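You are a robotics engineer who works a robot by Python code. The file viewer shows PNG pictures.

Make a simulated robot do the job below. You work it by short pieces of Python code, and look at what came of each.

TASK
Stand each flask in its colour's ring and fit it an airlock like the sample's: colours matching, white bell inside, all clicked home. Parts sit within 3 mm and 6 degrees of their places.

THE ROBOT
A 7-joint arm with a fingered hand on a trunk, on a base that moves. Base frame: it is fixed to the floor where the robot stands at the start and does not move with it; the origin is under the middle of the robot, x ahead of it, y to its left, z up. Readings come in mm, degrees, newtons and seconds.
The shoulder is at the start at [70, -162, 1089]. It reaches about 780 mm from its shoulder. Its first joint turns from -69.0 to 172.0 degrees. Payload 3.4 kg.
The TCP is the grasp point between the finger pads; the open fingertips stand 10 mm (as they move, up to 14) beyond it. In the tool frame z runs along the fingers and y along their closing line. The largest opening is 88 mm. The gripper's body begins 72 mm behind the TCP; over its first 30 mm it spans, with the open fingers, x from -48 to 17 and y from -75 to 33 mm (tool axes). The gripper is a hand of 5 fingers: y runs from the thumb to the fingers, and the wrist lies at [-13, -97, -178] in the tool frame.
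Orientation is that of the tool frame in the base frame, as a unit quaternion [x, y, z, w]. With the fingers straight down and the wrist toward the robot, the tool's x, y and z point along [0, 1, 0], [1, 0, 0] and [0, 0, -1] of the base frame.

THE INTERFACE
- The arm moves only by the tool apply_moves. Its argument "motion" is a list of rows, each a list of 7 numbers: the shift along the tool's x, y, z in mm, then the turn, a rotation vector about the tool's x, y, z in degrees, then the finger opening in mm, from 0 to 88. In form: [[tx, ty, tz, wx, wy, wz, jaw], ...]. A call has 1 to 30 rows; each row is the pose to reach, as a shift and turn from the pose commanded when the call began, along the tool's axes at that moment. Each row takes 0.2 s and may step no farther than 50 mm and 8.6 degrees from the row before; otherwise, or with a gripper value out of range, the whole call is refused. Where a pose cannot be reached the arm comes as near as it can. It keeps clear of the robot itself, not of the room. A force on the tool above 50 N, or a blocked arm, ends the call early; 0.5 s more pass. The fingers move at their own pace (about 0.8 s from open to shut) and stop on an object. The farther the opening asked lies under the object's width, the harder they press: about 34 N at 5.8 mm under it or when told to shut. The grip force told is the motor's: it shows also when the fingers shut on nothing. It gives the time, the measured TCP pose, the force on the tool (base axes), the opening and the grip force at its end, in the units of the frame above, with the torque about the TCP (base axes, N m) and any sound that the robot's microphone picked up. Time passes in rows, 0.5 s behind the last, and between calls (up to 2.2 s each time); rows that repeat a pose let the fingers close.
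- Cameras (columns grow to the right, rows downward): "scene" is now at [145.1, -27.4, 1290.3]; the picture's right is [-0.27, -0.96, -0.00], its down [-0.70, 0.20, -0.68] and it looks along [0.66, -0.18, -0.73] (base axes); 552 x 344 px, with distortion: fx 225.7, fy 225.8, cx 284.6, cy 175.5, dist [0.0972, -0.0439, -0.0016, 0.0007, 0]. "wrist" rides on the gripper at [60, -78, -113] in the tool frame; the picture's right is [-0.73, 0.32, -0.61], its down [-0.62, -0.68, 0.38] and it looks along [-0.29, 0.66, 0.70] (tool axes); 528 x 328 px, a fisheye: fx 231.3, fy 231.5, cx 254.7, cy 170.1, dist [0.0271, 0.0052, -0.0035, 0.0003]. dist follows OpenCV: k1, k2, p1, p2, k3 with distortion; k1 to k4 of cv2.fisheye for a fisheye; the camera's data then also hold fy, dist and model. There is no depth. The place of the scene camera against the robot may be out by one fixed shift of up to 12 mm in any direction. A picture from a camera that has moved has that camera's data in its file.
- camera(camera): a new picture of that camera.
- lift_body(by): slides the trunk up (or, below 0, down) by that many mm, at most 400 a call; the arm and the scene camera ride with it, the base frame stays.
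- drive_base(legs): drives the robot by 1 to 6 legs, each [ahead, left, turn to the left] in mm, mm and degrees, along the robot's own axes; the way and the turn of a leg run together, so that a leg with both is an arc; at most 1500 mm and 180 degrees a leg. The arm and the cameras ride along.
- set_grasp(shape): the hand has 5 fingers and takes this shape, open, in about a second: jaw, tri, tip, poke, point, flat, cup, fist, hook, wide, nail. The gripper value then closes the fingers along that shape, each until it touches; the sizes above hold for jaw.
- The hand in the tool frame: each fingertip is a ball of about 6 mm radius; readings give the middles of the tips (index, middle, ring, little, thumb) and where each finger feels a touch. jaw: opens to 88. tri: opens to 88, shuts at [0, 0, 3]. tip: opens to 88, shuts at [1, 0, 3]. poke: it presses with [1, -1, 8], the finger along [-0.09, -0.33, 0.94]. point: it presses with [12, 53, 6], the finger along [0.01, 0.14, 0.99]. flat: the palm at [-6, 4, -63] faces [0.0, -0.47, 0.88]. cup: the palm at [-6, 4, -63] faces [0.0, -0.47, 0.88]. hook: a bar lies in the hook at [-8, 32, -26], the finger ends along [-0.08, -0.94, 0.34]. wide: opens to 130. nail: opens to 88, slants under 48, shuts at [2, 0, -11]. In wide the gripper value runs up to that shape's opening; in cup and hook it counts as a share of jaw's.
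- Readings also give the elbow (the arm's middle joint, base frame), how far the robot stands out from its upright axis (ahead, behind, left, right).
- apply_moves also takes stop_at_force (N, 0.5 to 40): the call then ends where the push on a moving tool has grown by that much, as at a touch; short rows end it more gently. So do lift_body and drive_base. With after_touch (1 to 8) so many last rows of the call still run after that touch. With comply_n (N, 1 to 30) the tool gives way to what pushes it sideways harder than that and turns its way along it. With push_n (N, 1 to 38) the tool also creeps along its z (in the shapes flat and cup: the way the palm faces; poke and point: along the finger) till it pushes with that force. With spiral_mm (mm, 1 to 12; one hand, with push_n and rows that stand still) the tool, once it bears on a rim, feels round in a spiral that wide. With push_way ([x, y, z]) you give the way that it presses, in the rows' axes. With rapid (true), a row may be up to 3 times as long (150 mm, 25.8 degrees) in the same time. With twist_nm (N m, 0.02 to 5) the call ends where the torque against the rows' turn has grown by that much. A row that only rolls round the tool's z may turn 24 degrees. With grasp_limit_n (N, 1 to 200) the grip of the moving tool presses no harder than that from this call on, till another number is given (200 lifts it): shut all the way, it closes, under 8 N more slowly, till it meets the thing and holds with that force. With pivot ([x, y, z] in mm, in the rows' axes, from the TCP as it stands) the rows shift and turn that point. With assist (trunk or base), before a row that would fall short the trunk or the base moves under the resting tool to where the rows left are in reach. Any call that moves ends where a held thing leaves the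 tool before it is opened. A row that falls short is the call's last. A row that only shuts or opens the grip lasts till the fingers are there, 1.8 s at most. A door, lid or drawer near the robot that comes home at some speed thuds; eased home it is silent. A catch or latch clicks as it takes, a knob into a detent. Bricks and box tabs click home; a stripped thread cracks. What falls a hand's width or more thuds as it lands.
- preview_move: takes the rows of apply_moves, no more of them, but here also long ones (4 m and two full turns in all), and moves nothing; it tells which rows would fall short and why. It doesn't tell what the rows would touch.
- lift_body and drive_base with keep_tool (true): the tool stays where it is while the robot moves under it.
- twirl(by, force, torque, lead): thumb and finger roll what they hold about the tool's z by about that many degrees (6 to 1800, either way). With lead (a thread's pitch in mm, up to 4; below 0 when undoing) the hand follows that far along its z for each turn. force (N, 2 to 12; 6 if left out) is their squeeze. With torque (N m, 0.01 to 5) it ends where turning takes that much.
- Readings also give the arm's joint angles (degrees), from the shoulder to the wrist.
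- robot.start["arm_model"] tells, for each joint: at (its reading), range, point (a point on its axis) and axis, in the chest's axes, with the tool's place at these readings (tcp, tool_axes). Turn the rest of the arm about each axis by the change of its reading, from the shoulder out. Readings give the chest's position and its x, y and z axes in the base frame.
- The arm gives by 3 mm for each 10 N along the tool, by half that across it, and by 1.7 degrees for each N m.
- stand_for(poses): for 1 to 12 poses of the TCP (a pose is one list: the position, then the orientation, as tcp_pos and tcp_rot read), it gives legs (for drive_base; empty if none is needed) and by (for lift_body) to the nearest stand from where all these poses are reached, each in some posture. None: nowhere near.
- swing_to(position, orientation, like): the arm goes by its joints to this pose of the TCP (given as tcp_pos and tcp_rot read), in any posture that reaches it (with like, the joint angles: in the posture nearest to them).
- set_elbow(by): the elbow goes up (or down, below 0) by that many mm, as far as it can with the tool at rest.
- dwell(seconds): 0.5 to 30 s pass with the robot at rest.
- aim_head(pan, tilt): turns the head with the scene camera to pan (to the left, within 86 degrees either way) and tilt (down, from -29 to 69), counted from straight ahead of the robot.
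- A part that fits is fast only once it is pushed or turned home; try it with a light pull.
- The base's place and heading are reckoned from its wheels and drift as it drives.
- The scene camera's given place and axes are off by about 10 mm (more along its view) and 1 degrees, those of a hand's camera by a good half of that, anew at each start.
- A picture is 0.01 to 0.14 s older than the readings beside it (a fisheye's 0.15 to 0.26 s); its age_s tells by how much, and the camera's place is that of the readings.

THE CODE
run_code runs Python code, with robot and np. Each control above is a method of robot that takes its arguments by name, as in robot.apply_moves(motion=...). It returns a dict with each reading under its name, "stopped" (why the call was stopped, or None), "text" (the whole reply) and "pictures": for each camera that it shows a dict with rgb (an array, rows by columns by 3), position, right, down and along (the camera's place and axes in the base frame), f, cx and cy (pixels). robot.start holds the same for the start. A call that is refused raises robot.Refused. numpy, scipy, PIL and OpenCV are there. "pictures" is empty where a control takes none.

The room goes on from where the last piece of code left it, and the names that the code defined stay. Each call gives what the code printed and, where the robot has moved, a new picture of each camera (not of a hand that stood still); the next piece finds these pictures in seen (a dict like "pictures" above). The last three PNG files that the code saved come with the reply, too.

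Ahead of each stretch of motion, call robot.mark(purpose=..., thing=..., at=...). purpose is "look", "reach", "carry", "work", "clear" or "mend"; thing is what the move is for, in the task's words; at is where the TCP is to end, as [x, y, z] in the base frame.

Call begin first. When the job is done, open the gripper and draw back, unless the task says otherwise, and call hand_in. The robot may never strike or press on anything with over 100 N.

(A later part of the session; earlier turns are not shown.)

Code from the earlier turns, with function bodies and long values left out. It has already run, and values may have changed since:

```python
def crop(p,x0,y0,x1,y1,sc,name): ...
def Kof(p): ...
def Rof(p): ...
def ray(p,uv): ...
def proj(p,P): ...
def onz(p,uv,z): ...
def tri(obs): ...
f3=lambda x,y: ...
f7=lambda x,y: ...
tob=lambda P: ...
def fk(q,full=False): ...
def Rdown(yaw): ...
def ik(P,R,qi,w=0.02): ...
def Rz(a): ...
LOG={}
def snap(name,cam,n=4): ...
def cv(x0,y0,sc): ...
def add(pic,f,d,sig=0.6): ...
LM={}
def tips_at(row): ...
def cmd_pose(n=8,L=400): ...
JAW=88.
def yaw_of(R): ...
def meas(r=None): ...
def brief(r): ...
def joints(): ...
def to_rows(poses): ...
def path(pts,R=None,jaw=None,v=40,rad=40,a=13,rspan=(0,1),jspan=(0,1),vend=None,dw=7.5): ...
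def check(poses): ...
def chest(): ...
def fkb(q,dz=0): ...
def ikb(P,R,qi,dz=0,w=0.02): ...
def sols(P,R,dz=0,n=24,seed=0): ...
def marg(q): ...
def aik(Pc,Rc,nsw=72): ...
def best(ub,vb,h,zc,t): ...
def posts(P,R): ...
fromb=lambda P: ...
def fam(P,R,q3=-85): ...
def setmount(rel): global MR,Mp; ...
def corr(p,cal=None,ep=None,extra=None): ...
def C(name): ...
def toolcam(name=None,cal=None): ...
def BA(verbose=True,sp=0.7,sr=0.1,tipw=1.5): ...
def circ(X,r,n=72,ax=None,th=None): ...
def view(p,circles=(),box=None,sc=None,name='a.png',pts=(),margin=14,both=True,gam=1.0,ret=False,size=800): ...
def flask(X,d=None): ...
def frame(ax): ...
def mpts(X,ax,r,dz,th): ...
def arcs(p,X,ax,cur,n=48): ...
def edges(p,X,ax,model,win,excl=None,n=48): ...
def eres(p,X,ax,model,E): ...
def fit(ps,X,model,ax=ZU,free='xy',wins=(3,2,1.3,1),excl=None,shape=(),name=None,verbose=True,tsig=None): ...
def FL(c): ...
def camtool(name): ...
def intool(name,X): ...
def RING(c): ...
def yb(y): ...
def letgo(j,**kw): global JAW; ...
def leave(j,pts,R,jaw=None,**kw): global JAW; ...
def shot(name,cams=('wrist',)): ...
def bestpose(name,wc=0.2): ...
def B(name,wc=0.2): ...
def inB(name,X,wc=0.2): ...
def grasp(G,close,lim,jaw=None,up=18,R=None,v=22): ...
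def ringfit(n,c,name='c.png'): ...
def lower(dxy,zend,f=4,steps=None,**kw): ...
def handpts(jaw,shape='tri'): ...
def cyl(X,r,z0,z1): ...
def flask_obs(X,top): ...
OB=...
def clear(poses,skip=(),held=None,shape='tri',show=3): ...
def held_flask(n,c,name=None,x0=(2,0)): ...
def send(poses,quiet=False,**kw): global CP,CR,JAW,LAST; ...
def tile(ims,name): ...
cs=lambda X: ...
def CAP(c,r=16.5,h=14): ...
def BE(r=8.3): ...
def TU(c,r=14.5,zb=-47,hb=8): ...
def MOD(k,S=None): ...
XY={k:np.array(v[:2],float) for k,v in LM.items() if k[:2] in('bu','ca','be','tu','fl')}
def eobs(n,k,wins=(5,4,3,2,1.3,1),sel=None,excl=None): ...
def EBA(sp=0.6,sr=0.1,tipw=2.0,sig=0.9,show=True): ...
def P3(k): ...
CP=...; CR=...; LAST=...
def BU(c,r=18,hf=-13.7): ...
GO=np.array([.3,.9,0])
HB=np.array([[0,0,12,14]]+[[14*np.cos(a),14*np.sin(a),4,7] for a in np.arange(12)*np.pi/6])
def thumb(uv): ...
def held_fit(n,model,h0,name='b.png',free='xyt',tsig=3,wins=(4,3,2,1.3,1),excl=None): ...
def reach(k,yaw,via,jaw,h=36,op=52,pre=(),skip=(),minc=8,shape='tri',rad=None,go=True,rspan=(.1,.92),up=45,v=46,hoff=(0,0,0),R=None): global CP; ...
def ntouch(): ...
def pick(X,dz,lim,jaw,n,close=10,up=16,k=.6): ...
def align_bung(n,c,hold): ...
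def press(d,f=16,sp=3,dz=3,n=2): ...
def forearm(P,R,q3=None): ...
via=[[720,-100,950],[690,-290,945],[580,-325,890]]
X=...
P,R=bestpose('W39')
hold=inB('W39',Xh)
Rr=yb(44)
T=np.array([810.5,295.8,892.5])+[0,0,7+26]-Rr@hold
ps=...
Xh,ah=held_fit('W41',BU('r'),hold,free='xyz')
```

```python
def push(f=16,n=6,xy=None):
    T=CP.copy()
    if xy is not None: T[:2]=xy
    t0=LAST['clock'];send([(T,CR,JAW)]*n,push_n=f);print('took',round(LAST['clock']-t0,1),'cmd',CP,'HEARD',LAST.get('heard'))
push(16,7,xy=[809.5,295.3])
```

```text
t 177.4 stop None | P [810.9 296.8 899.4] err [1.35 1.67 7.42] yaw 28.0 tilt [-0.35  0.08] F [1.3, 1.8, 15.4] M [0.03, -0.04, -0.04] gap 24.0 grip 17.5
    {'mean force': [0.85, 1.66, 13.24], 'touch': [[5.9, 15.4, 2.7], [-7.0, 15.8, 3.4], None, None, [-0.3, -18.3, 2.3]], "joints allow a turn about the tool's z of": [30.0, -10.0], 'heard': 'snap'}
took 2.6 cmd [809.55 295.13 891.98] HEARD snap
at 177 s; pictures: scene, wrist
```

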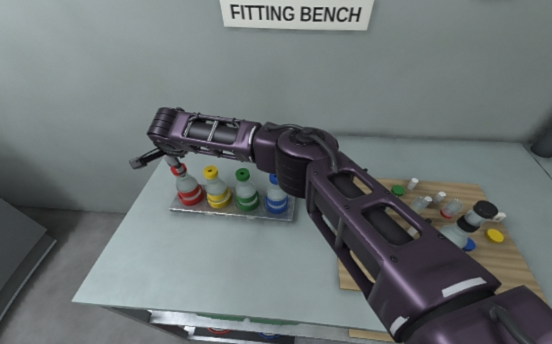

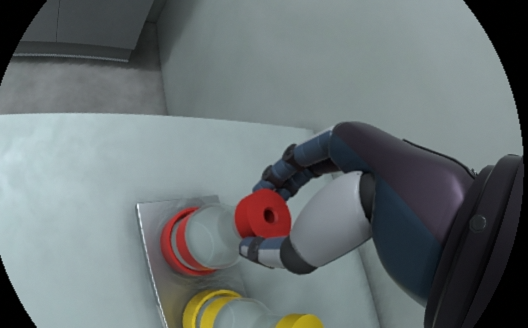

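```python
def static(P,R,jaw,skip,shape='tri'):
    Hh=handpts(jaw,shape);best=(999,None)
    for dz in(0,20,45,80):
        Wd=Hh[:,:3]@R.T+P+[0,0,dz]
        for k,cs in OB.items():
            if k in skip: continue
            for c,r,z0,z1 in cs:
                d=np.hypot(np.maximum(np.linalg.norm(Wd[:,:2]-c,axis=1)-r,0),np.maximum(np.maximum(Wd[:,2]-z1,z0-Wd[:,2]),0))-Hh[:,3]
                if d.min()<best[0]: best=(round(float(d.min())),k)
    return best
Xs,_,m=fit([B('W19'),B('W20'),B('W5')],[*LM['sample'][:2],954],[(17.8,0,'far','dark',0),(17.8,-12,'near','dark',.1)],free='xyz',shape=[((0,1),0),(1,1)],wins=(6,4,3,2,1.3,1),name='a.png');print(tob(Xs))
LM['sample']=Xs;OB['sample']=flask_obs(Xs,885)+[cyl(Xs,18.2,885,Xs[2]+1)]
for k,dz,jaw,sk in[('tu_y',-12,42,()),('tu_r',-12,42,()),('be3',-3,30,'tu'),('be2',-3,30,'tu'),('be4',-3,30,'tu'),('be1',-3,30,'tu'),('cap_b',-3,48,'tube'),('cap_r',-3,48,'tube'),('cap_y',-3,48,'tube'),('cap_g',-3,48,'tube')]:
    skip=[k]+[o for o in OB if o[:2] in sk];out=[]
    for y in range(-100,81,15):
        P=P3(k)+[0,0,dz];R=yb(y);c=static(P,R,jaw,skip);fa=forearm(P,R,-95)
        if fa is None or c[0]<3: continue
        out.append('%d:%d%s/f%d/m%d,q6=%d'%(y,c[0],c[1][:4],fa[0],marg(fa[1]),fa[1][5]))
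    print(k,tob(P3(k)).round(),' '.join(out))
```

```text
fit [ 531.67 -338.55  953.92] tilt  n 101 med 0.10 sd [0.18 0.1  0.14 0.11 0.17] [(np.float64(17.55), 0), (np.float64(17.55), np.float64(-12.61))]
[ 605.06 -176.62  953.92]
tu_y [ 697. -132.  838.] -100:24tu_r/f72/m-16,q6=-97 -85:21be2/f69/m-11,q6=-92 -70:19be2/f64/m-5,q6=-86 -55:19be2/f57/m4,q6=-77 -40:19be2/f47/m15,q6=-66 -25:8samp/f32/m27,q6=-54
tu_r [ 697. -217.  838.] -100:24be2/f43/m-8,q6=-89 -85:15samp/f34/m-1,q6=-82 -70:4samp/f24/m7,q6=-74 50:20be2/f74/m13,q6=-49 65:18be2/f76/m13,q6=-65 80:20be2/f64/m-1,q6=-82
be3 [ 639. -117.  805.] 
be2 [ 731. -174.  805.] -100:7be4/f51/m-7,q6=-88 -85:4be4/f43/m-1,q6=-82 -70:4be4/f33/m6,q6=-75 -55:4be4/f22/m15,q6=-66 -40:4be4/f9/m26,q6=-55 20:3samp/f5/m49,q6=-20 65:18samp/f37/m13,q6=-62
be4 [ 753. -218.  805.] -100:16be2/f45/m-1,q6=-82 -85:11be2/f35/m5,q6=-76 -70:8be2/f25/m13,q6=-68 -55:8be2/f14/m23,q6=-58 -40:11be2/f4/m34,q6=-47 -25:3samp/f0/m46,q6=-35 -10:9samp/f6/m55,q6=-24 5:22samp/f21/m51,q6=-20 20:11samp/f37/m25,q6=-28 35:19samp/f46/m12,q6=-43 50:21be2/f37/m6,q6=-64
be1 [ 799. -157.  805.] -100:17cap_/f88/m-2,q6=-83 -85:14cap_/f71/m2,q6=-79 -70:13cap_/f58/m9,q6=-72 -55:14cap_/f46/m17,q6=-64 -40:15cap_/f35/m28,q6=-53 -25:18cap_/f25/m39,q6=-42 -10:21cap_/f19/m50,q6=-31 5:26cap_/f19/m52,q6=-24 20:27be2/f23/m42,q6=-27 35:23cap_/f28/m22,q6=-40 50:19cap_/f25/m12,q6=-64
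cap_b [ 619. -241.  781.] -25:3samp/f26/m42,q6=-29 -10:17samp/f43/m46,q6=-15 5:26samp/f58/m3,q6=-3 20:19samp/f71/m0,q6=-14 35:13samp/f83/m-12,q6=-28 50:5samp/f91/m-12,q6=-42
cap_r [521. -95. 781.] -100:53samp/f96/m-18,q6=-99 -85:44samp/f108/m-17,q6=-98 -70:38samp/f120/m-13,q6=-94 -55:37samp/f131/m-7,q6=-88 -40:38samp/f140/m2,q6=-79 -25:37samp/f143/m8,q6=-68 -10:40samp/f140/m10,q6=-55 5:36samp/f129/m13,q6=-41 20:36samp/f115/m18,q6=-27 35:41samp/f97/m22,q6=-14 50:46samp/f77/m9,q6=-6 65:39samp/f54/m-2,q6=-16 80:26samp/f30/m14,q6=-28
cap_y [ 648. -320.  781.] -100:5samp/f-3/m12,q6=-69 -55:8sign/f14/m42,q6=-39
cap_g [ 779. -115.  781.] -100:103samp/f85/m-6,q6=-87 -85:106samp/f70/m-1,q6=-82 -70:111samp/f59/m5,q6=-76 -55:105samp/f47/m13,q6=-68 -40:86samp/f35/m23,q6=-58 -25:61samp/f21/m34,q6=-47 -10:40samp/f7/m47,q6=-34 5:28samp/f0/m51,q6=-23 20:28samp/f-1/m52,q6=-20 35:42samp/f1/m31,q6=-29 50:43samp/f8/m18,q6=-43 65:44samp/f12/m13,q6=-63
at 177 s; pictures: a.png
```

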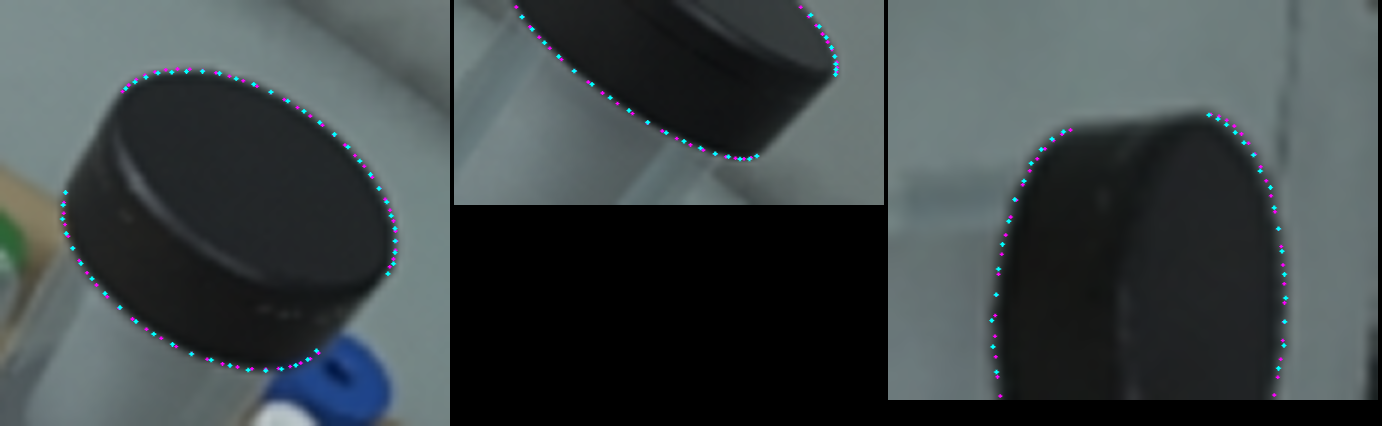

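```python
robot.mark(purpose='reach',thing='red airlock tube',at=[609,-403,826])
via=[[735,200,955],[725,-130,950],[702,-217,925]]
pre=[[810.3,296.,900.5]]
ps=reach('tu_r',56,via,44,h=34,pre=pre,skip=('fl_r',),go=False,rspan=(.1,.85),rad=[30,70,50,30])
print([forearm(P,R)[0] for P,R,j in ps[12:]],[forearm(P,R)[1] for P,R,j in ps[12::3]])
check(ps+[(ps[-1][0]-[0,0,46],ps[-1][1],44)])
```

```text
25 rows: every row is in reach
clearance [('tu_r', 26.7, 24, [7.0, 28.0, 3.0]), ('fl_y', 31.1, 5, [0.0, -32.0, 2.0]), ('fl_g', 33.7, 7, [0.0, -32.0, 2.0])]
[153.4, 151.0, 145.0, 139.8, 136.0, 135.4, 135.1, 136.7, 136.5, 125.9, 114.8, 107.9, 105.8] [array([ 87.,  67., -88., 103.,  84., -51.,   6.]), array([ 88.,  83., -90.,  96., 105., -52., -26.]), array([ 55.,  90., -59.,  76., 123., -62., -59.]), array([  92.,   90., -107.,   62.,  136.,  -63.,  -79.]), array([ 76.,  89., -99.,  60., 142., -59., -85.])]
26 rows: every row is in reach
at 177 s; pictures: scene, wrist
```

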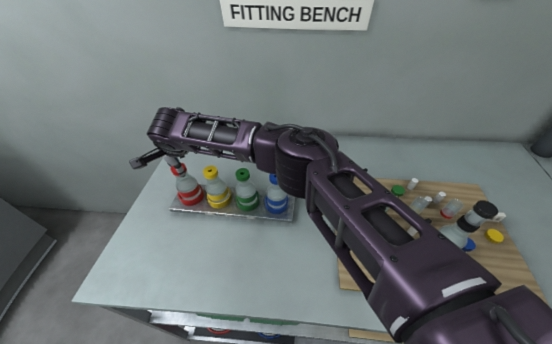

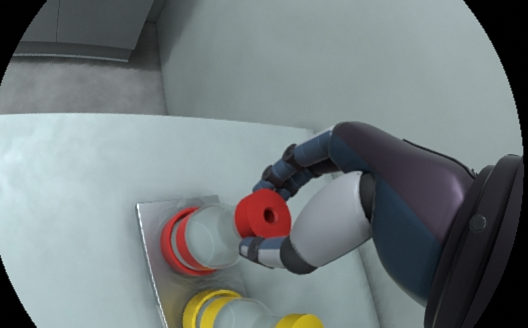

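```python
if reach('tu_r',56,via,44,h=34,pre=pre,skip=('fl_r',),rspan=(.1,.85),rad=[30,70,50,30]):
    shot('42',('wrist','scene'))
    X,_,_=fit(B('W42'),P3('tu_r'),MOD('tu_r')[1],free='xy',wins=(5,4,3,2,1.3,1),name='b.png');print(bestpose('W42')[0],CP)
    fit(B('W42'),X,MOD('tu_r')[1],free='xyzt')
    clear([(X-CR@GO+[0,0,-12],CR,42)],skip=('tu_r',));crop(LOG['W42'],0,0,400,328,4,'a.png')
```

```text
25 rows: every row is in reach
clearance [('tu_r', 26.7, 24, [7.0, 28.0, 3.0]), ('fl_y', 31.1, 5, [0.0, -32.0, 2.0]), ('fl_g', 33.7, 7, [0.0, -32.0, 2.0])]
t 183.4 stop None | P [ 608.9 -405.2  872.3] err [ 0.36 -1.23  0.34] yaw 39.9 tilt [-0.36  0.04] F [0.7, 0.3, 0.6] M [0.02, 0.02, 0.03] gap 44.1 grip 0.0
    {"joints allow a turn about the tool's z of": [40.0, -10.0]}
   q [51.1, 89.1, -73.1, 60.9, 141.2, -59.3, -84.2] elbow [300.4, -343.6, 1139.0] chest [202.9, 118.4, 1156.6] base [165.1, 117.5, 4.0] tips [[6.6, 27.8, 2.7], [-7.9, 28.0, 2.7], [-20.2, -6.1, -46.1], [-30.4, -6.3, -51.7], [0.1, -29.1, 3.3]]
fit [ 608.89 -402.66  837.96] tilt  n 82 med 0.19 sd [0.08 0.13] 
[ 609.43 -405.13  872.33] [ 608.54 -403.97  871.96]
fit [ 608.5  -402.45  838.55] tilt [-0.14  0.34] n 83 med 0.20 sd [0.51 0.19 0.76 0.32 0.33] 
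clearance [('be2', 19.6, 0, [-7.0, 27.0, 3.0]), ('tu_y', 28.4, 0, [9.0, 38.0, -20.0]), ('be4', 29.1, 0, [-7.0, 27.0, 3.0])]
at 183 s; pictures: scene, wrist, b.png, a.png
```

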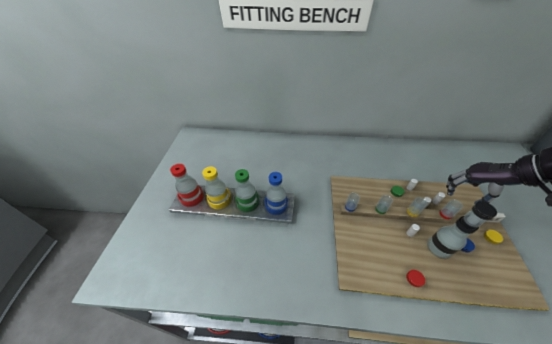

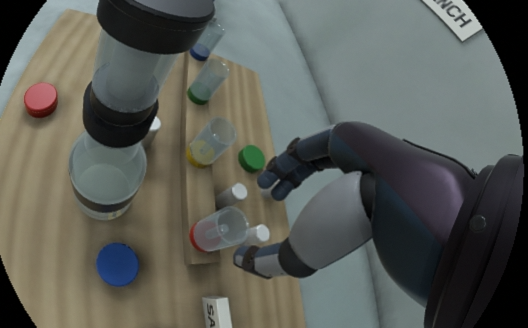

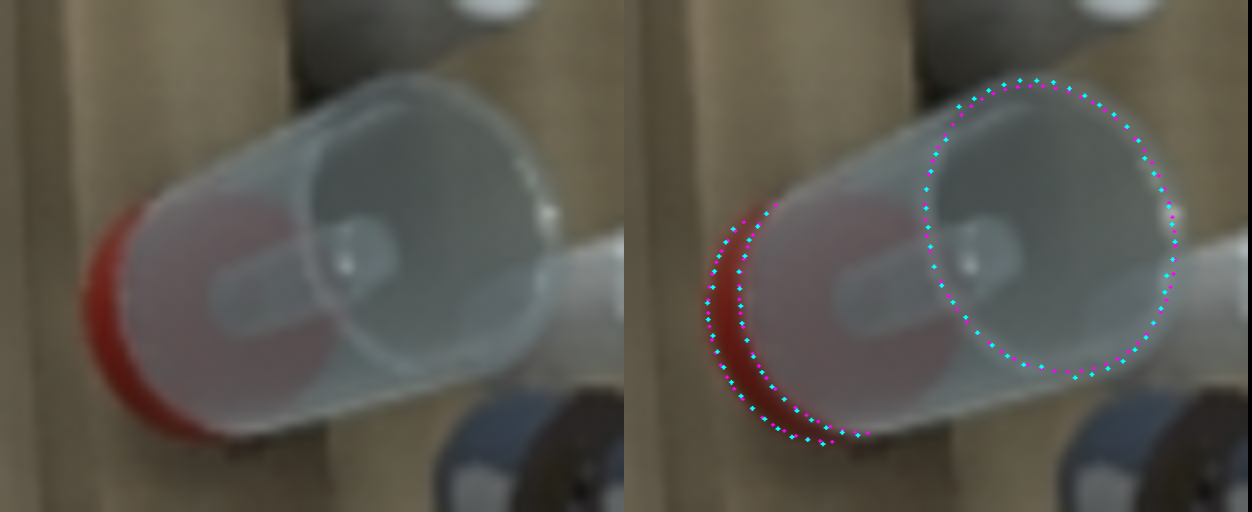

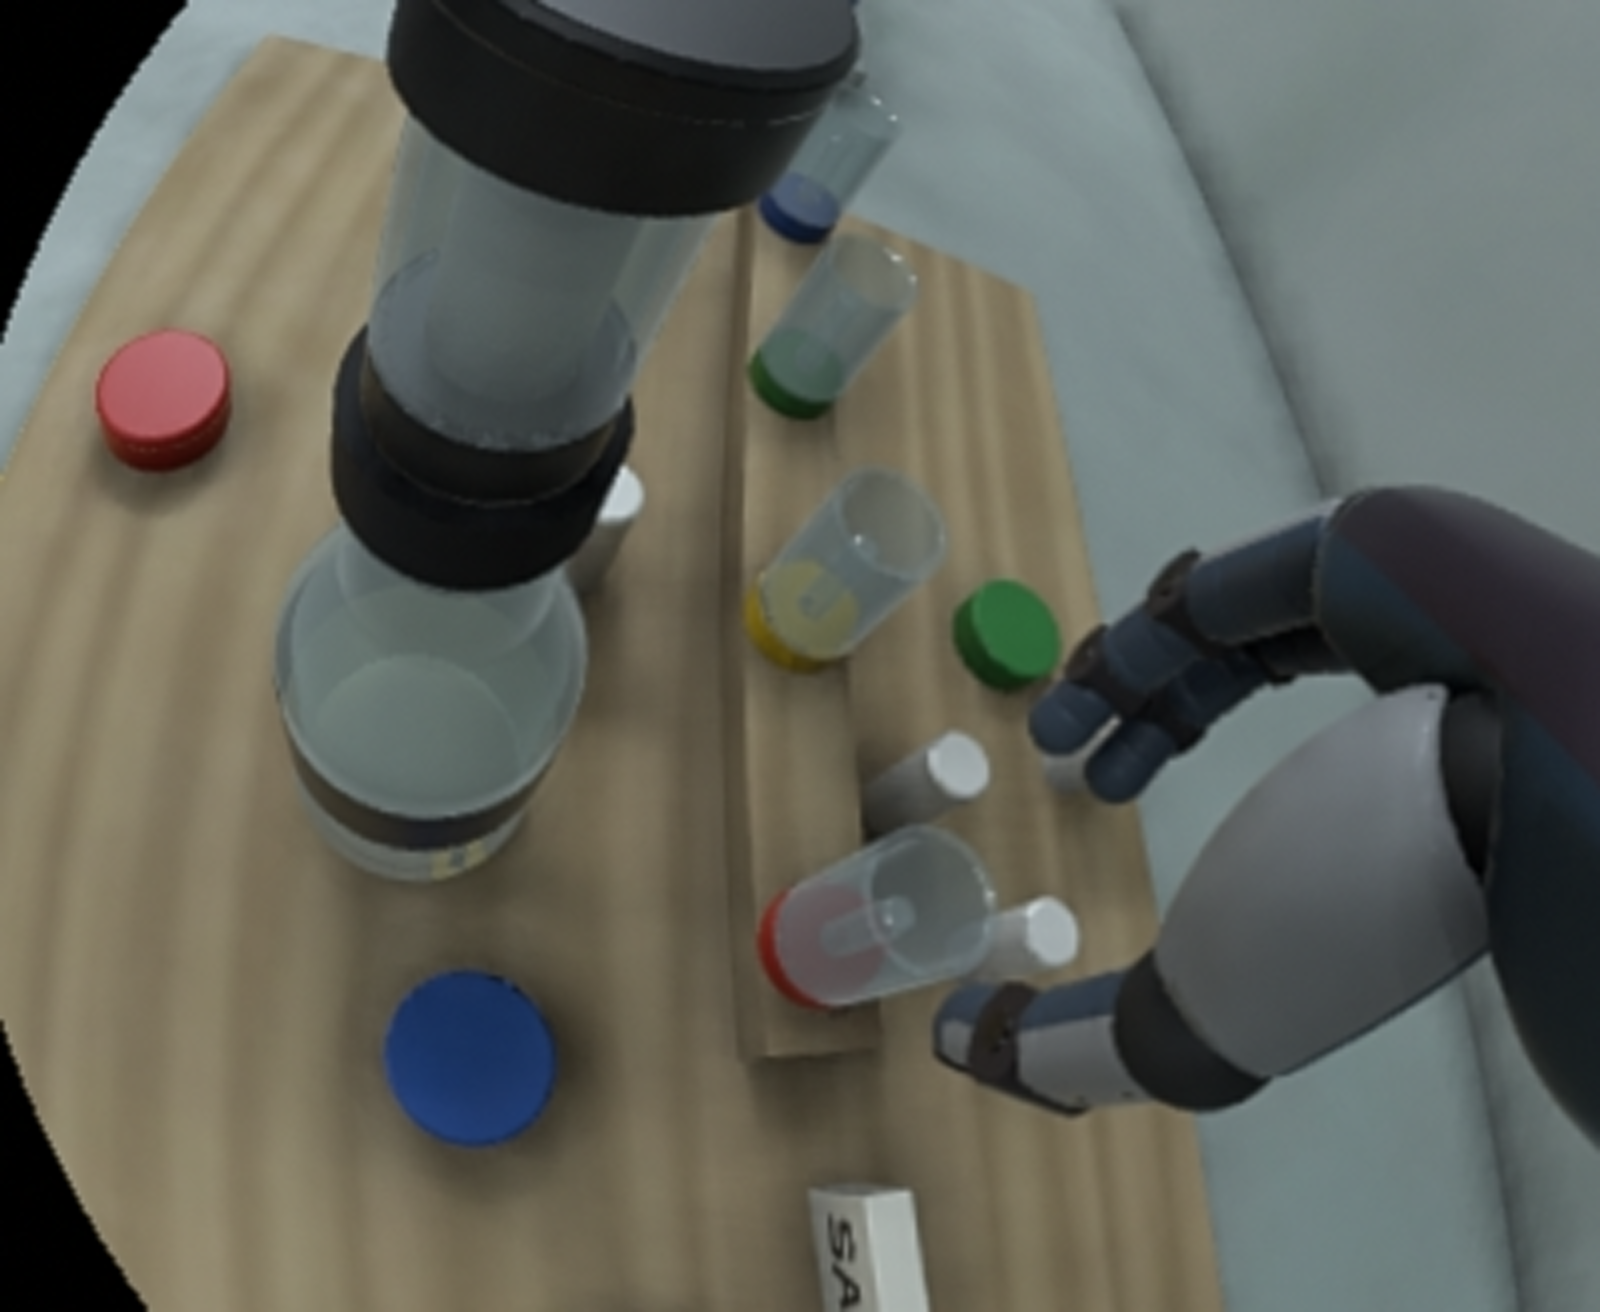

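```python
GO=np.array([.1,.8,0])
pick(X,-12,16,42,'W42',up=22);joints();shot('43')
def TUM(c): return MOD('tu_'+c)[1]
P,R=bestpose('W43');Xh,ah=held_fit('W43',TUM('r'),R.T@([*(P+R@[.3,1.,0])[:2],838.]-P),excl=lambda uv:uv[1]>232 and uv[0]>240);hold=inB('W43',Xh)
held_fit('W43',TUM('r'),hold,free='xyzt',name=None,excl=lambda uv:uv[1]>232 and uv[0]>240)
```

```text
6 rows: every row is in reach
t 186.7 stop None | P [ 607.9 -402.5  825.9] err [ 0.23 -0.12 -0.06] yaw 39.9 tilt [-0.2  -0.16] F [0.3, -0.3, 0.5] M [-0.01, 0.03, -0.02] gap 20.6 grip 16.1
    {'touch': [[5.5, 13.4, 3.2], [-7.2, 14.4, 2.8], None, None, [-1.0, -14.9, 1.2]], "joints allow a turn about the tool's z of": [30.0, -10.0]}
   q [43.9, 84.7, -72.5, 56.6, 146.5, -55.7, -90.6] elbow [310.9, -339.4, 1119.6] chest [202.9, 118.5, 1156.6] base [165.1, 117.5, 4.0] tips [[7.1, 15.7, 2.8], [-6.6, 17.3, 3.2], [-19.5, -6.4, -53.1], [-30.3, -6.9, -57.4], [-0.3, -18.0, 2.1]]
fit [ 610.61 -403.37  838.  ] tilt [1.77 0.35] n 74 med 0.26 sd [0.23 0.14 0.37 0.26] 
held in tool [ -1.86   1.65 -11.79] axis in tool [-0.78  1.31]
fit [ 607.73 -403.95  840.85] tilt [ 0.04 -0.31] n 71 med 0.16 sd [0.5  0.2  0.53 0.33 0.3 ] 
held in tool [ -0.45  -0.94 -14.62] axis in tool [-0.17 -0.43]
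at 187 s; pictures: scene, wrist, b.png
```

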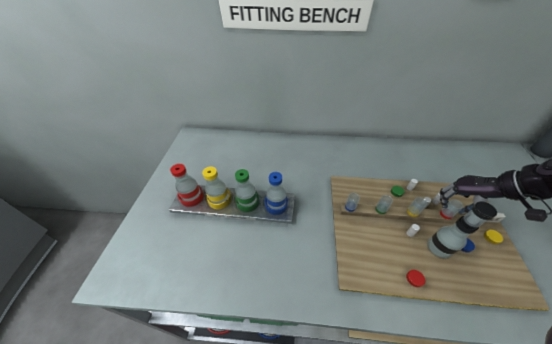

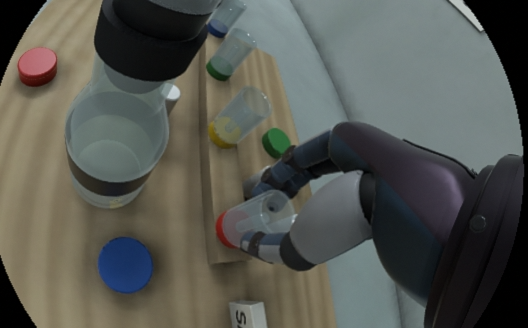

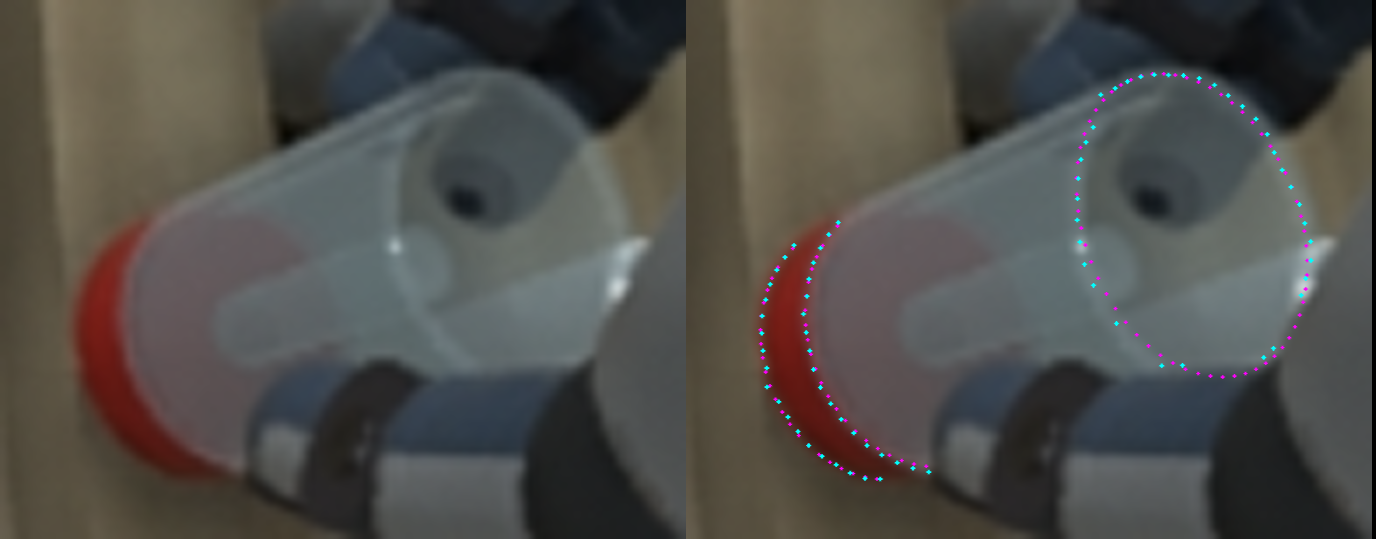

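```python
HT=np.array([[0,0,z,14.5] for z in(2,12,25)]+[[11*np.cos(a),11*np.sin(a),35,4] for a in np.arange(8)*np.pi/4]+[[0,0,52,4]])
hold=np.array([-.9,.4,-12.8]);tip=np.array([-.6,-.15,0])
Rr=yb(46);T=np.array([810.8,295.8,968.])-Rr@tip+[0,0,0];print(T)
ps=path([CP+[0,0,125],fromb([720,-100,985]),T+[0,0,20],T],Rr,v=47,a=9,rad=[60,60,18],vend=5,rspan=(.25,.9))
robot.mark(purpose='carry',thing='red airlock tube',at=[float(T[0]),float(T[1]),943])
print([p[0].round(1).tolist() for p in ps[:5]])
tex=lambda uv:uv[1]>232 and uv[0]>240
if ntouch()==3 and check(ps) and clear(ps[:-2],skip=('tu_r',),held=HT,show=5)>8:
    send(ps);joints();shot('44',('wrist','scene'));OB.pop('tu_r')
    Xh,ah=held_fit('W44',TUM('r'),hold,excl=tex);held_fit('W44',TUM('r'),hold,free='xyzt',name=None,excl=tex)
    view(B('W44'),[circ([810.8,295.8,905.5],18),circ([810.8,295.8,892],18)],box=[170,175,310,275],sc=6,name='a.png')
    crop(LOG['S44'],130,110,230,220,9,'c.png')
```

```text
[810.63 296.4  968.  ]
[[607.7, -402.4, 831.2], [607.7, -402.4, 845.2], [607.7, -402.4, 867.8], [607.8, -402.0, 899.2], [613.4, -391.5, 937.1]]
26 rows: every row is in reach
clearance [('fl_r', 14.6, 23, [0.0, 0.0, 52.0]), ('fl_b', 23.7, 15, [0.0, 0.0, 52.0]), ('fl_g', 24.1, 16, [0.0, 0.0, 52.0]), ('fl_y', 24.5, 19, [0.0, 0.0, 52.0]), ('be2', 29.0, 0, [-8.0, 19.0, -1.0])]
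t 192.4 stop None | P [813.8 297.2 968.9] err [3.17 0.8  0.9 ] yaw 30.1 tilt [-0.54 -0.48] F [-0.7, -0.7, -0.1] M [0.01, -0.01, 0.01] gap 20.2 grip 15.5
    {'touch': [[6.3, 13.1, 2.9], [-7.3, 13.9, 2.4], None, None, [0.1, -14.0, 2.4]], "joints allow a turn about the tool's z of": [30.0, -20.0]}
   q [89.3, -1.1, -85.7, 57.0, 64.5, -61.8, 36.9] elbow [552.1, 19.7, 1148.4] chest [203.8, 122.0, 1154.5] base [165.1, 117.5, 4.0] tips [[7.1, 15.7, 2.8], [-8.4, 16.9, 3.5], [-21.3, -3.3, -55.7], [-31.0, -4.3, -59.7], [-0.3, -18.0, 2.1]]
fit [815.32 296.07 981.75] tilt [1.38 1.6 ] n 66 med 0.29 sd [0.15 0.16 0.3  0.38] 
held in tool [ -1.57   0.68 -12.8 ] axis in tool [0.62 1.4 ]
fit [815.59 296.06 981.45] tilt [1.55 1.57] n 67 med 0.25 sd [0.61 0.16 0.69 0.42 0.34] 
held in tool [ -1.72   0.91 -12.51] axis in tool [0.5  1.53]
a.png box [170, 175, 310, 275] sc 6
at 192 s; pictures: scene, wrist, b.png, a.png, c.png
```

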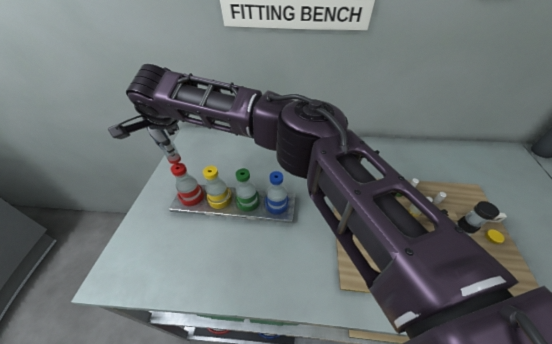

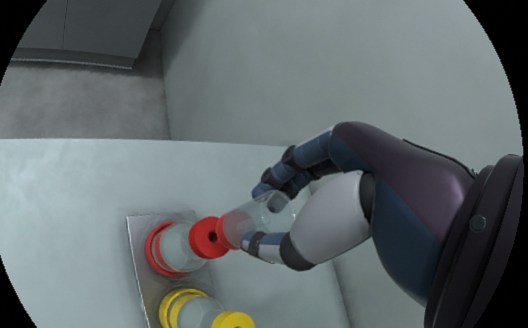

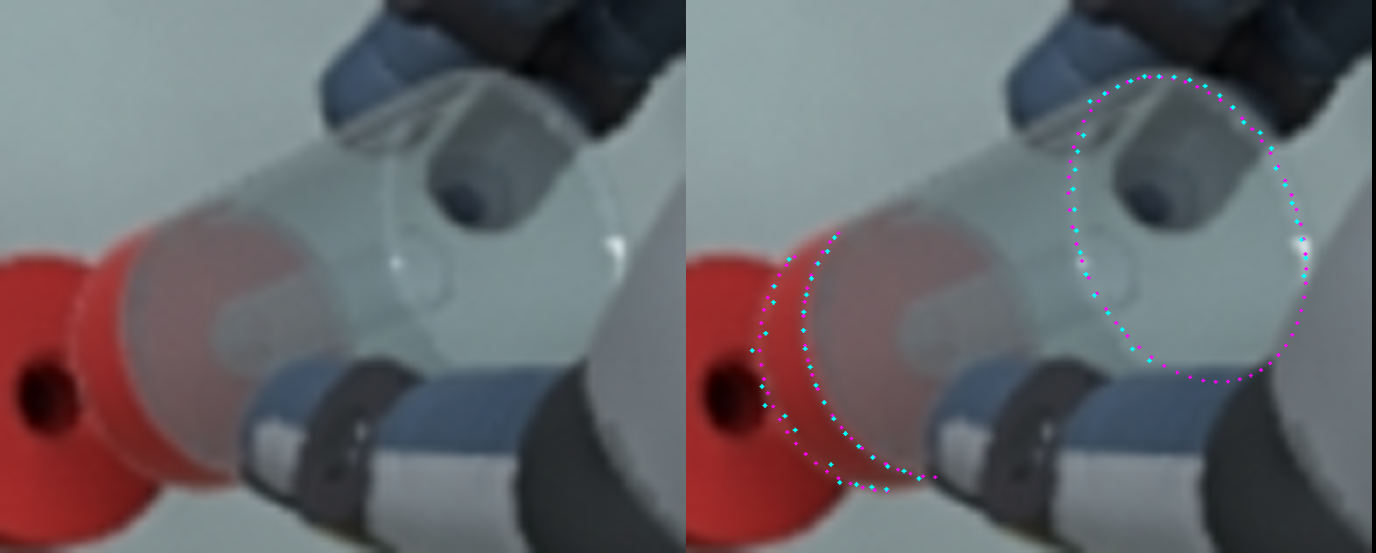

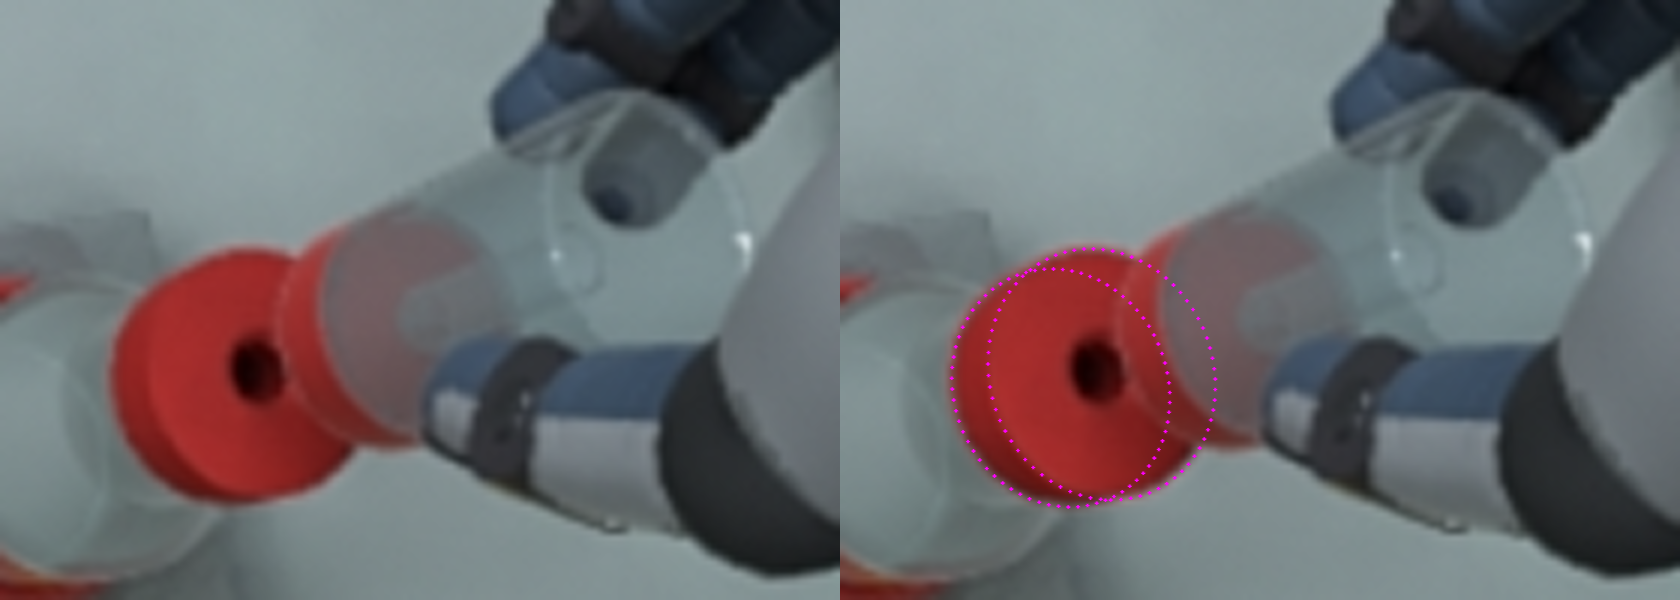

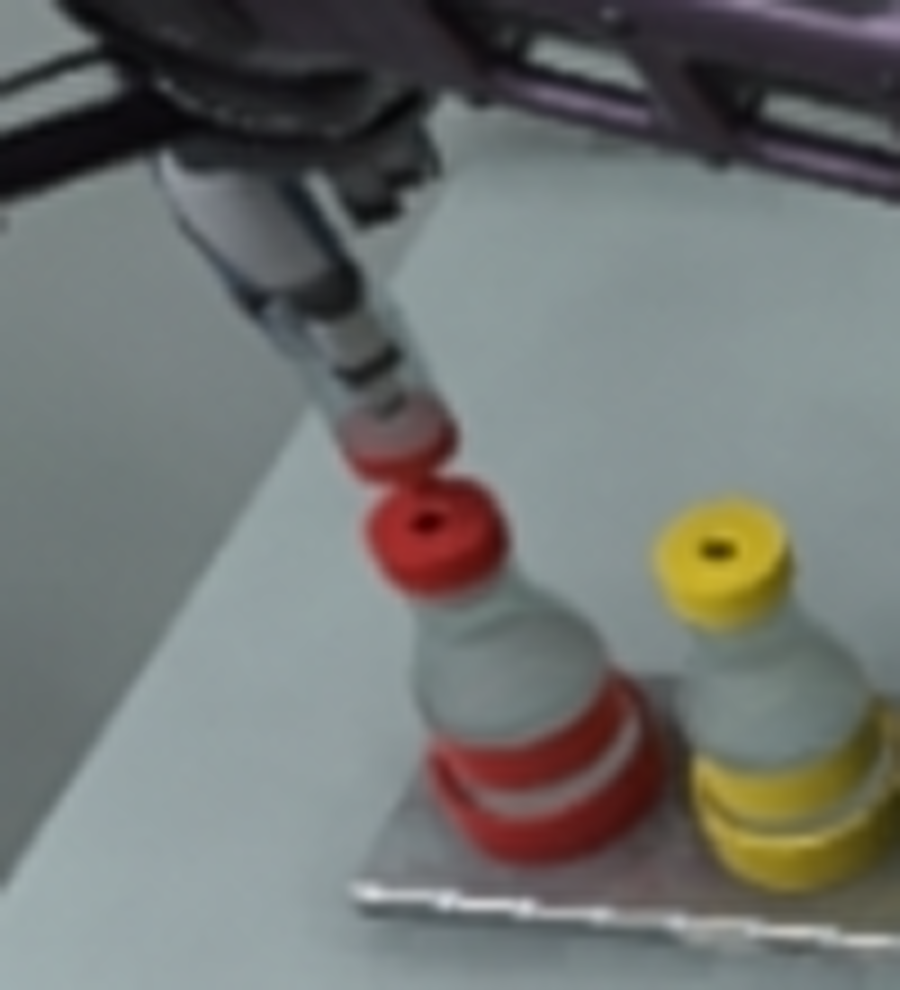

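```python
def bungfit(n,c,X0,name='c.png',xmax=218):
    ex=lambda uv:uv[0]>xmax and 210<uv[1]<254 or uv[0]>xmax+14
    X,_,_=fit(B(n),X0,BU(c),free='xy',excl=ex,name=name,wins=(4,3,2,1.3,1));fit(B(n),X,BU(c),free='xyz',excl=ex,wins=(2,1.3,1));return X
Xt=bungfit('W44','r',[810.8,295.8,905.5])
P,R=bestpose('W44');tp=R.T@(Xh-ah*65-P);print('tip in tool',tp,'tip',Xh-ah*65,'ideal cmd',Xt-CR@tp)
T=Xt-CR@tp;err=P-CP;T=np.r_[T[:2]-.3*err[:2],CP[2]-5];print(T-CP)
send([((T+CP)/2,CR,JAW),(T,CR,JAW)]);shot('45')
Xh,ah=held_fit('W45',TUM('r'),hold,excl=tex)
Xt=bungfit('W45','r',Xt);print('pose',bestpose('W45',0)[0],'cmd',CP,'tip',Xh-ah*65,'shift',Xt-(Xh-ah*65))
```

```text
fit [810.88 295.92 905.5 ] tilt  n 43 med 0.15 sd [0.12 0.14] 
fit [811.74 295.86 903.47] tilt  n 44 med 0.08 sd [0.4  0.11 0.92] 
tip in tool [-2.27 -0.91 52.17] tip [813.75 294.25 916.8 ] ideal cmd [810.55 298.35 957.67]
[-1.05  1.77 -5.  ]
t 193.3 stop None | P [812.6 299.9 963.3] err [3.02 1.73 0.3 ] yaw 30.1 tilt [-0.54 -0.48] F [-0.2, 0.9, 0.1] M [0.02, -0.01, -0.03] gap 20.5 grip 15.6
    {'touch': [[6.3, 12.7, 3.5], [-6.7, 13.7, 3.1], None, None, [-1.6, -15.0, 2.1]], "joints allow a turn about the tool's z of": [30.0, -20.0]}
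fit [813.59 298.14 975.73] tilt [2.04 0.88] n 71 med 0.25 sd [0.2  0.15 0.34 0.3 ] 
held in tool [ -1.84   0.83 -12.8 ] axis in tool [-0.33  1.52]
fit [810.49 295.74 905.5 ] tilt  n 39 med 0.16 sd [0.12 0.16] 
fit [811.86 295.54 902.34] tilt  n 39 med 0.08 sd [0.5  0.14 1.15] 
pose [812.38 299.5  962.92] cmd [809.58 298.17 963.  ] tip [811.28 297.14 910.78] shift [-0.78 -1.4  -5.28]
at 193 s; pictures: scene, wrist, b.png, c.png
```

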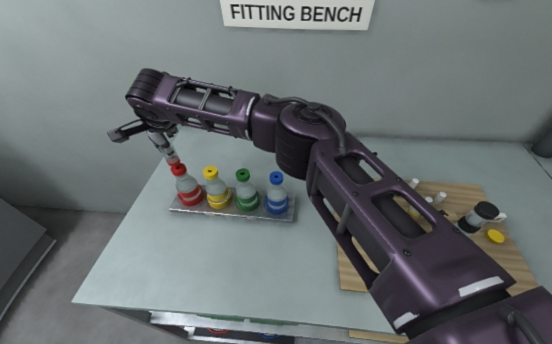

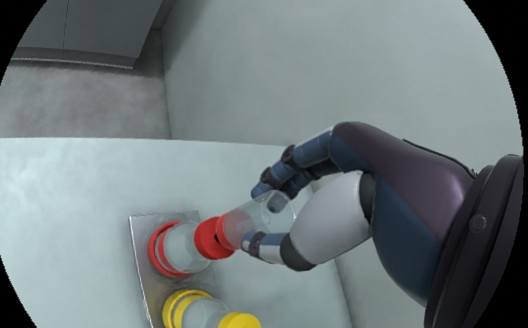

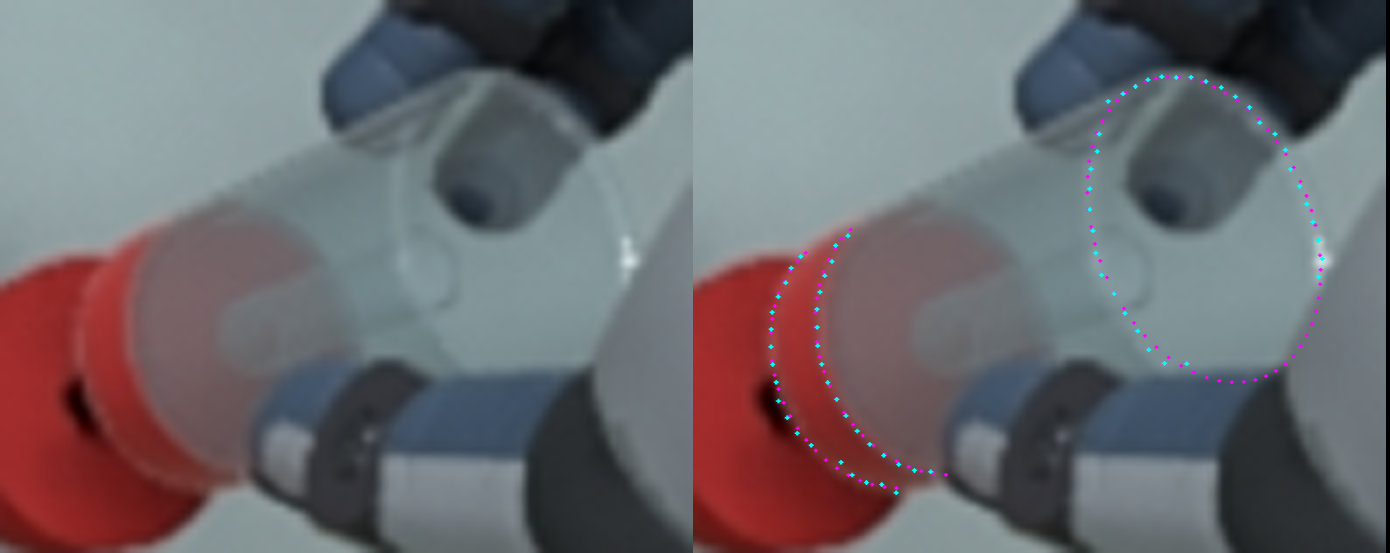

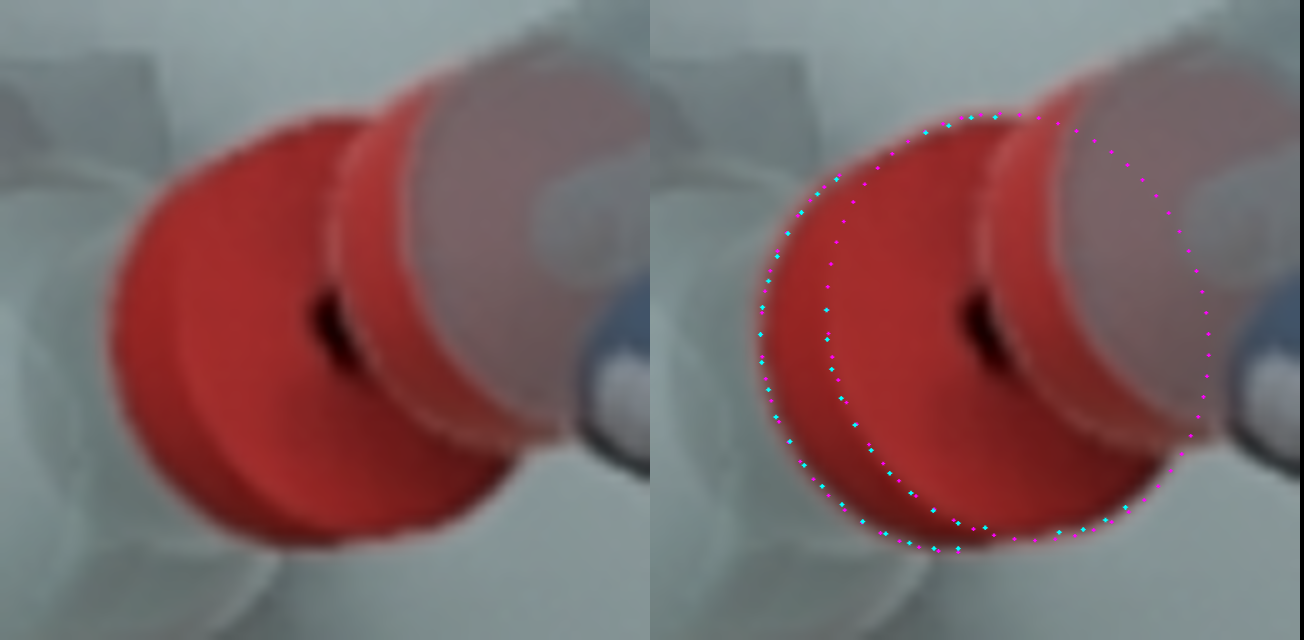

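```python
lower([-.5,-1.2],939,f=4,steps=[2,5,8,11,14,17,20,23]);print(CP);shot('46')
Xh,ah=held_fit('W46',TUM('r'),hold,excl=tex)
```

```text
t 195.6 stop stopped in row 8: the force on the tool changed by as much as was asked; the commanded pose now lies on the row's line, as far along as the tool got | P [810.4 298.4 944.7] err [1.15 1.08 0.22] yaw 29.6 tilt [-0.19 -0.55] F [-0.4, -0.7, -0.9] M [-0.02, 0.02, 0.0] gap 20.5 grip 15.5
    {'touch': [[7.3, 11.5, 2.9], [-6.7, 13.3, 3.4], None, None, [-1.4, -14.6, 1.5]], "joints allow a turn about the tool's z of": [30.0, -20.0], 'heard': 'snap', 'stopped in row 8': "the force on the tool changed by as much as was asked; the commanded pose now lies on the row's line, as far along as the tool got"}
[809.25 297.32 944.48]
fit [811.   296.32 957.37] tilt [0.2 0. ] n 67 med 0.32 sd [0.15 0.14 0.32 0.42] 
held in tool [ -2.03   0.1  -12.79] axis in tool [-0.47 -0.32]
at 196 s; pictures: scene, wrist, b.png
```

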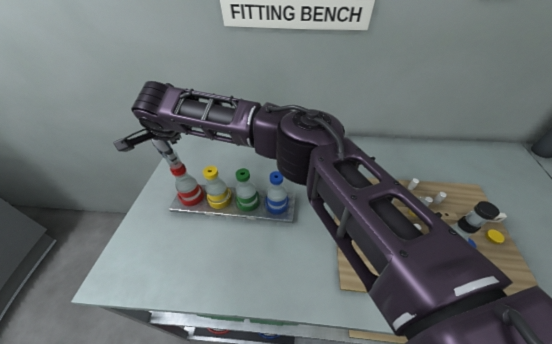

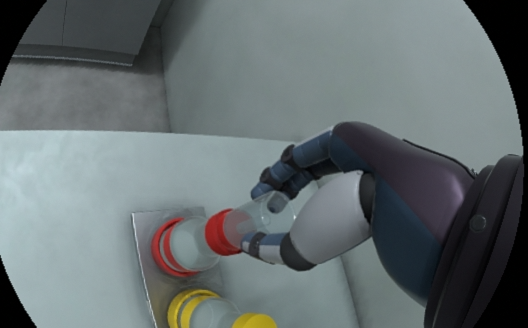

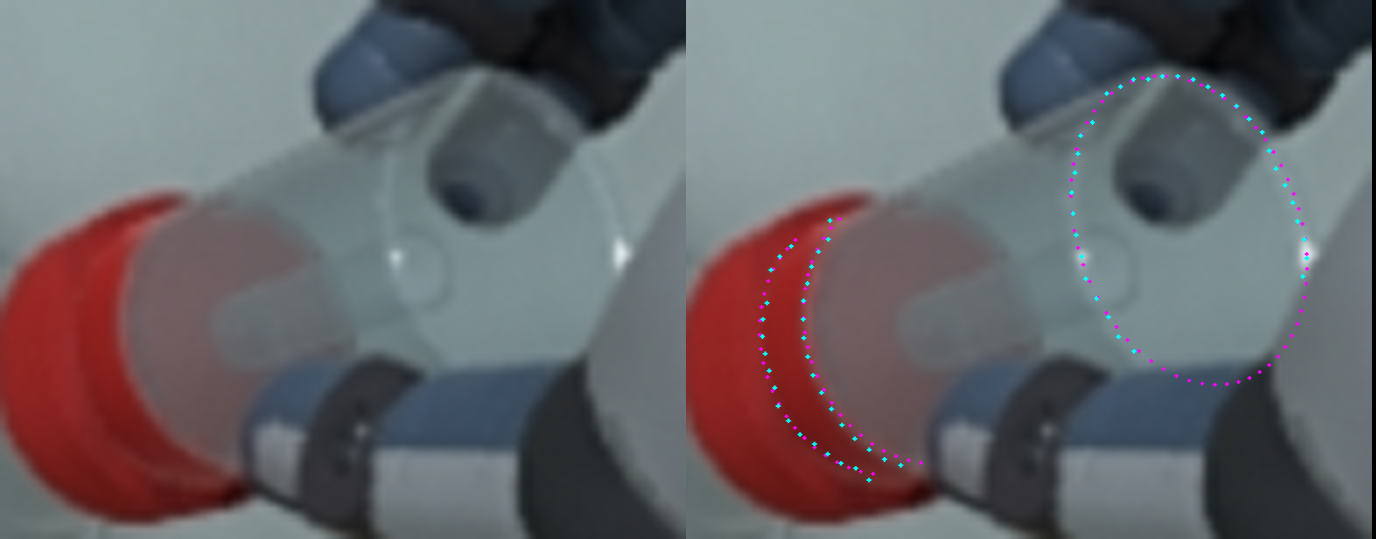

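```python
robot.mark(purpose='work',thing='red airlock tube',at=[809.3,297.3,948])
def pull(h=4):
    global PZ
    PZ=CP.copy();PZ[2]=meas()[0][2];T=PZ+[0,0,h]
    send([(T,CR,JAW)]*4)
pull();shot('47')
tile([view(B(n),[],box=[140,180,310,290],sc=5,both=False,ret=True) for n in['W46','W47']],'a.png')
```

```text
t 197.1 stop None | P [809.6 296.2 949. ] err [ 0.35 -1.12  0.3 ] yaw 30.2 tilt [-0.47 -0.13] F [0.2, 0.3, -1.6] M [0.02, 0.0, -0.06] gap 20.5 grip 15.9
    {'mean force': [0.04, 0.04, -1.5], 'touch': [[5.0, 11.9, 3.5], [-6.6, 12.4, 2.5], None, None, [-0.4, -15.3, 1.9]], "joints allow a turn about the tool's z of": [30.0, -20.0]}
at 197 s; pictures: scene, wrist, a.png
```

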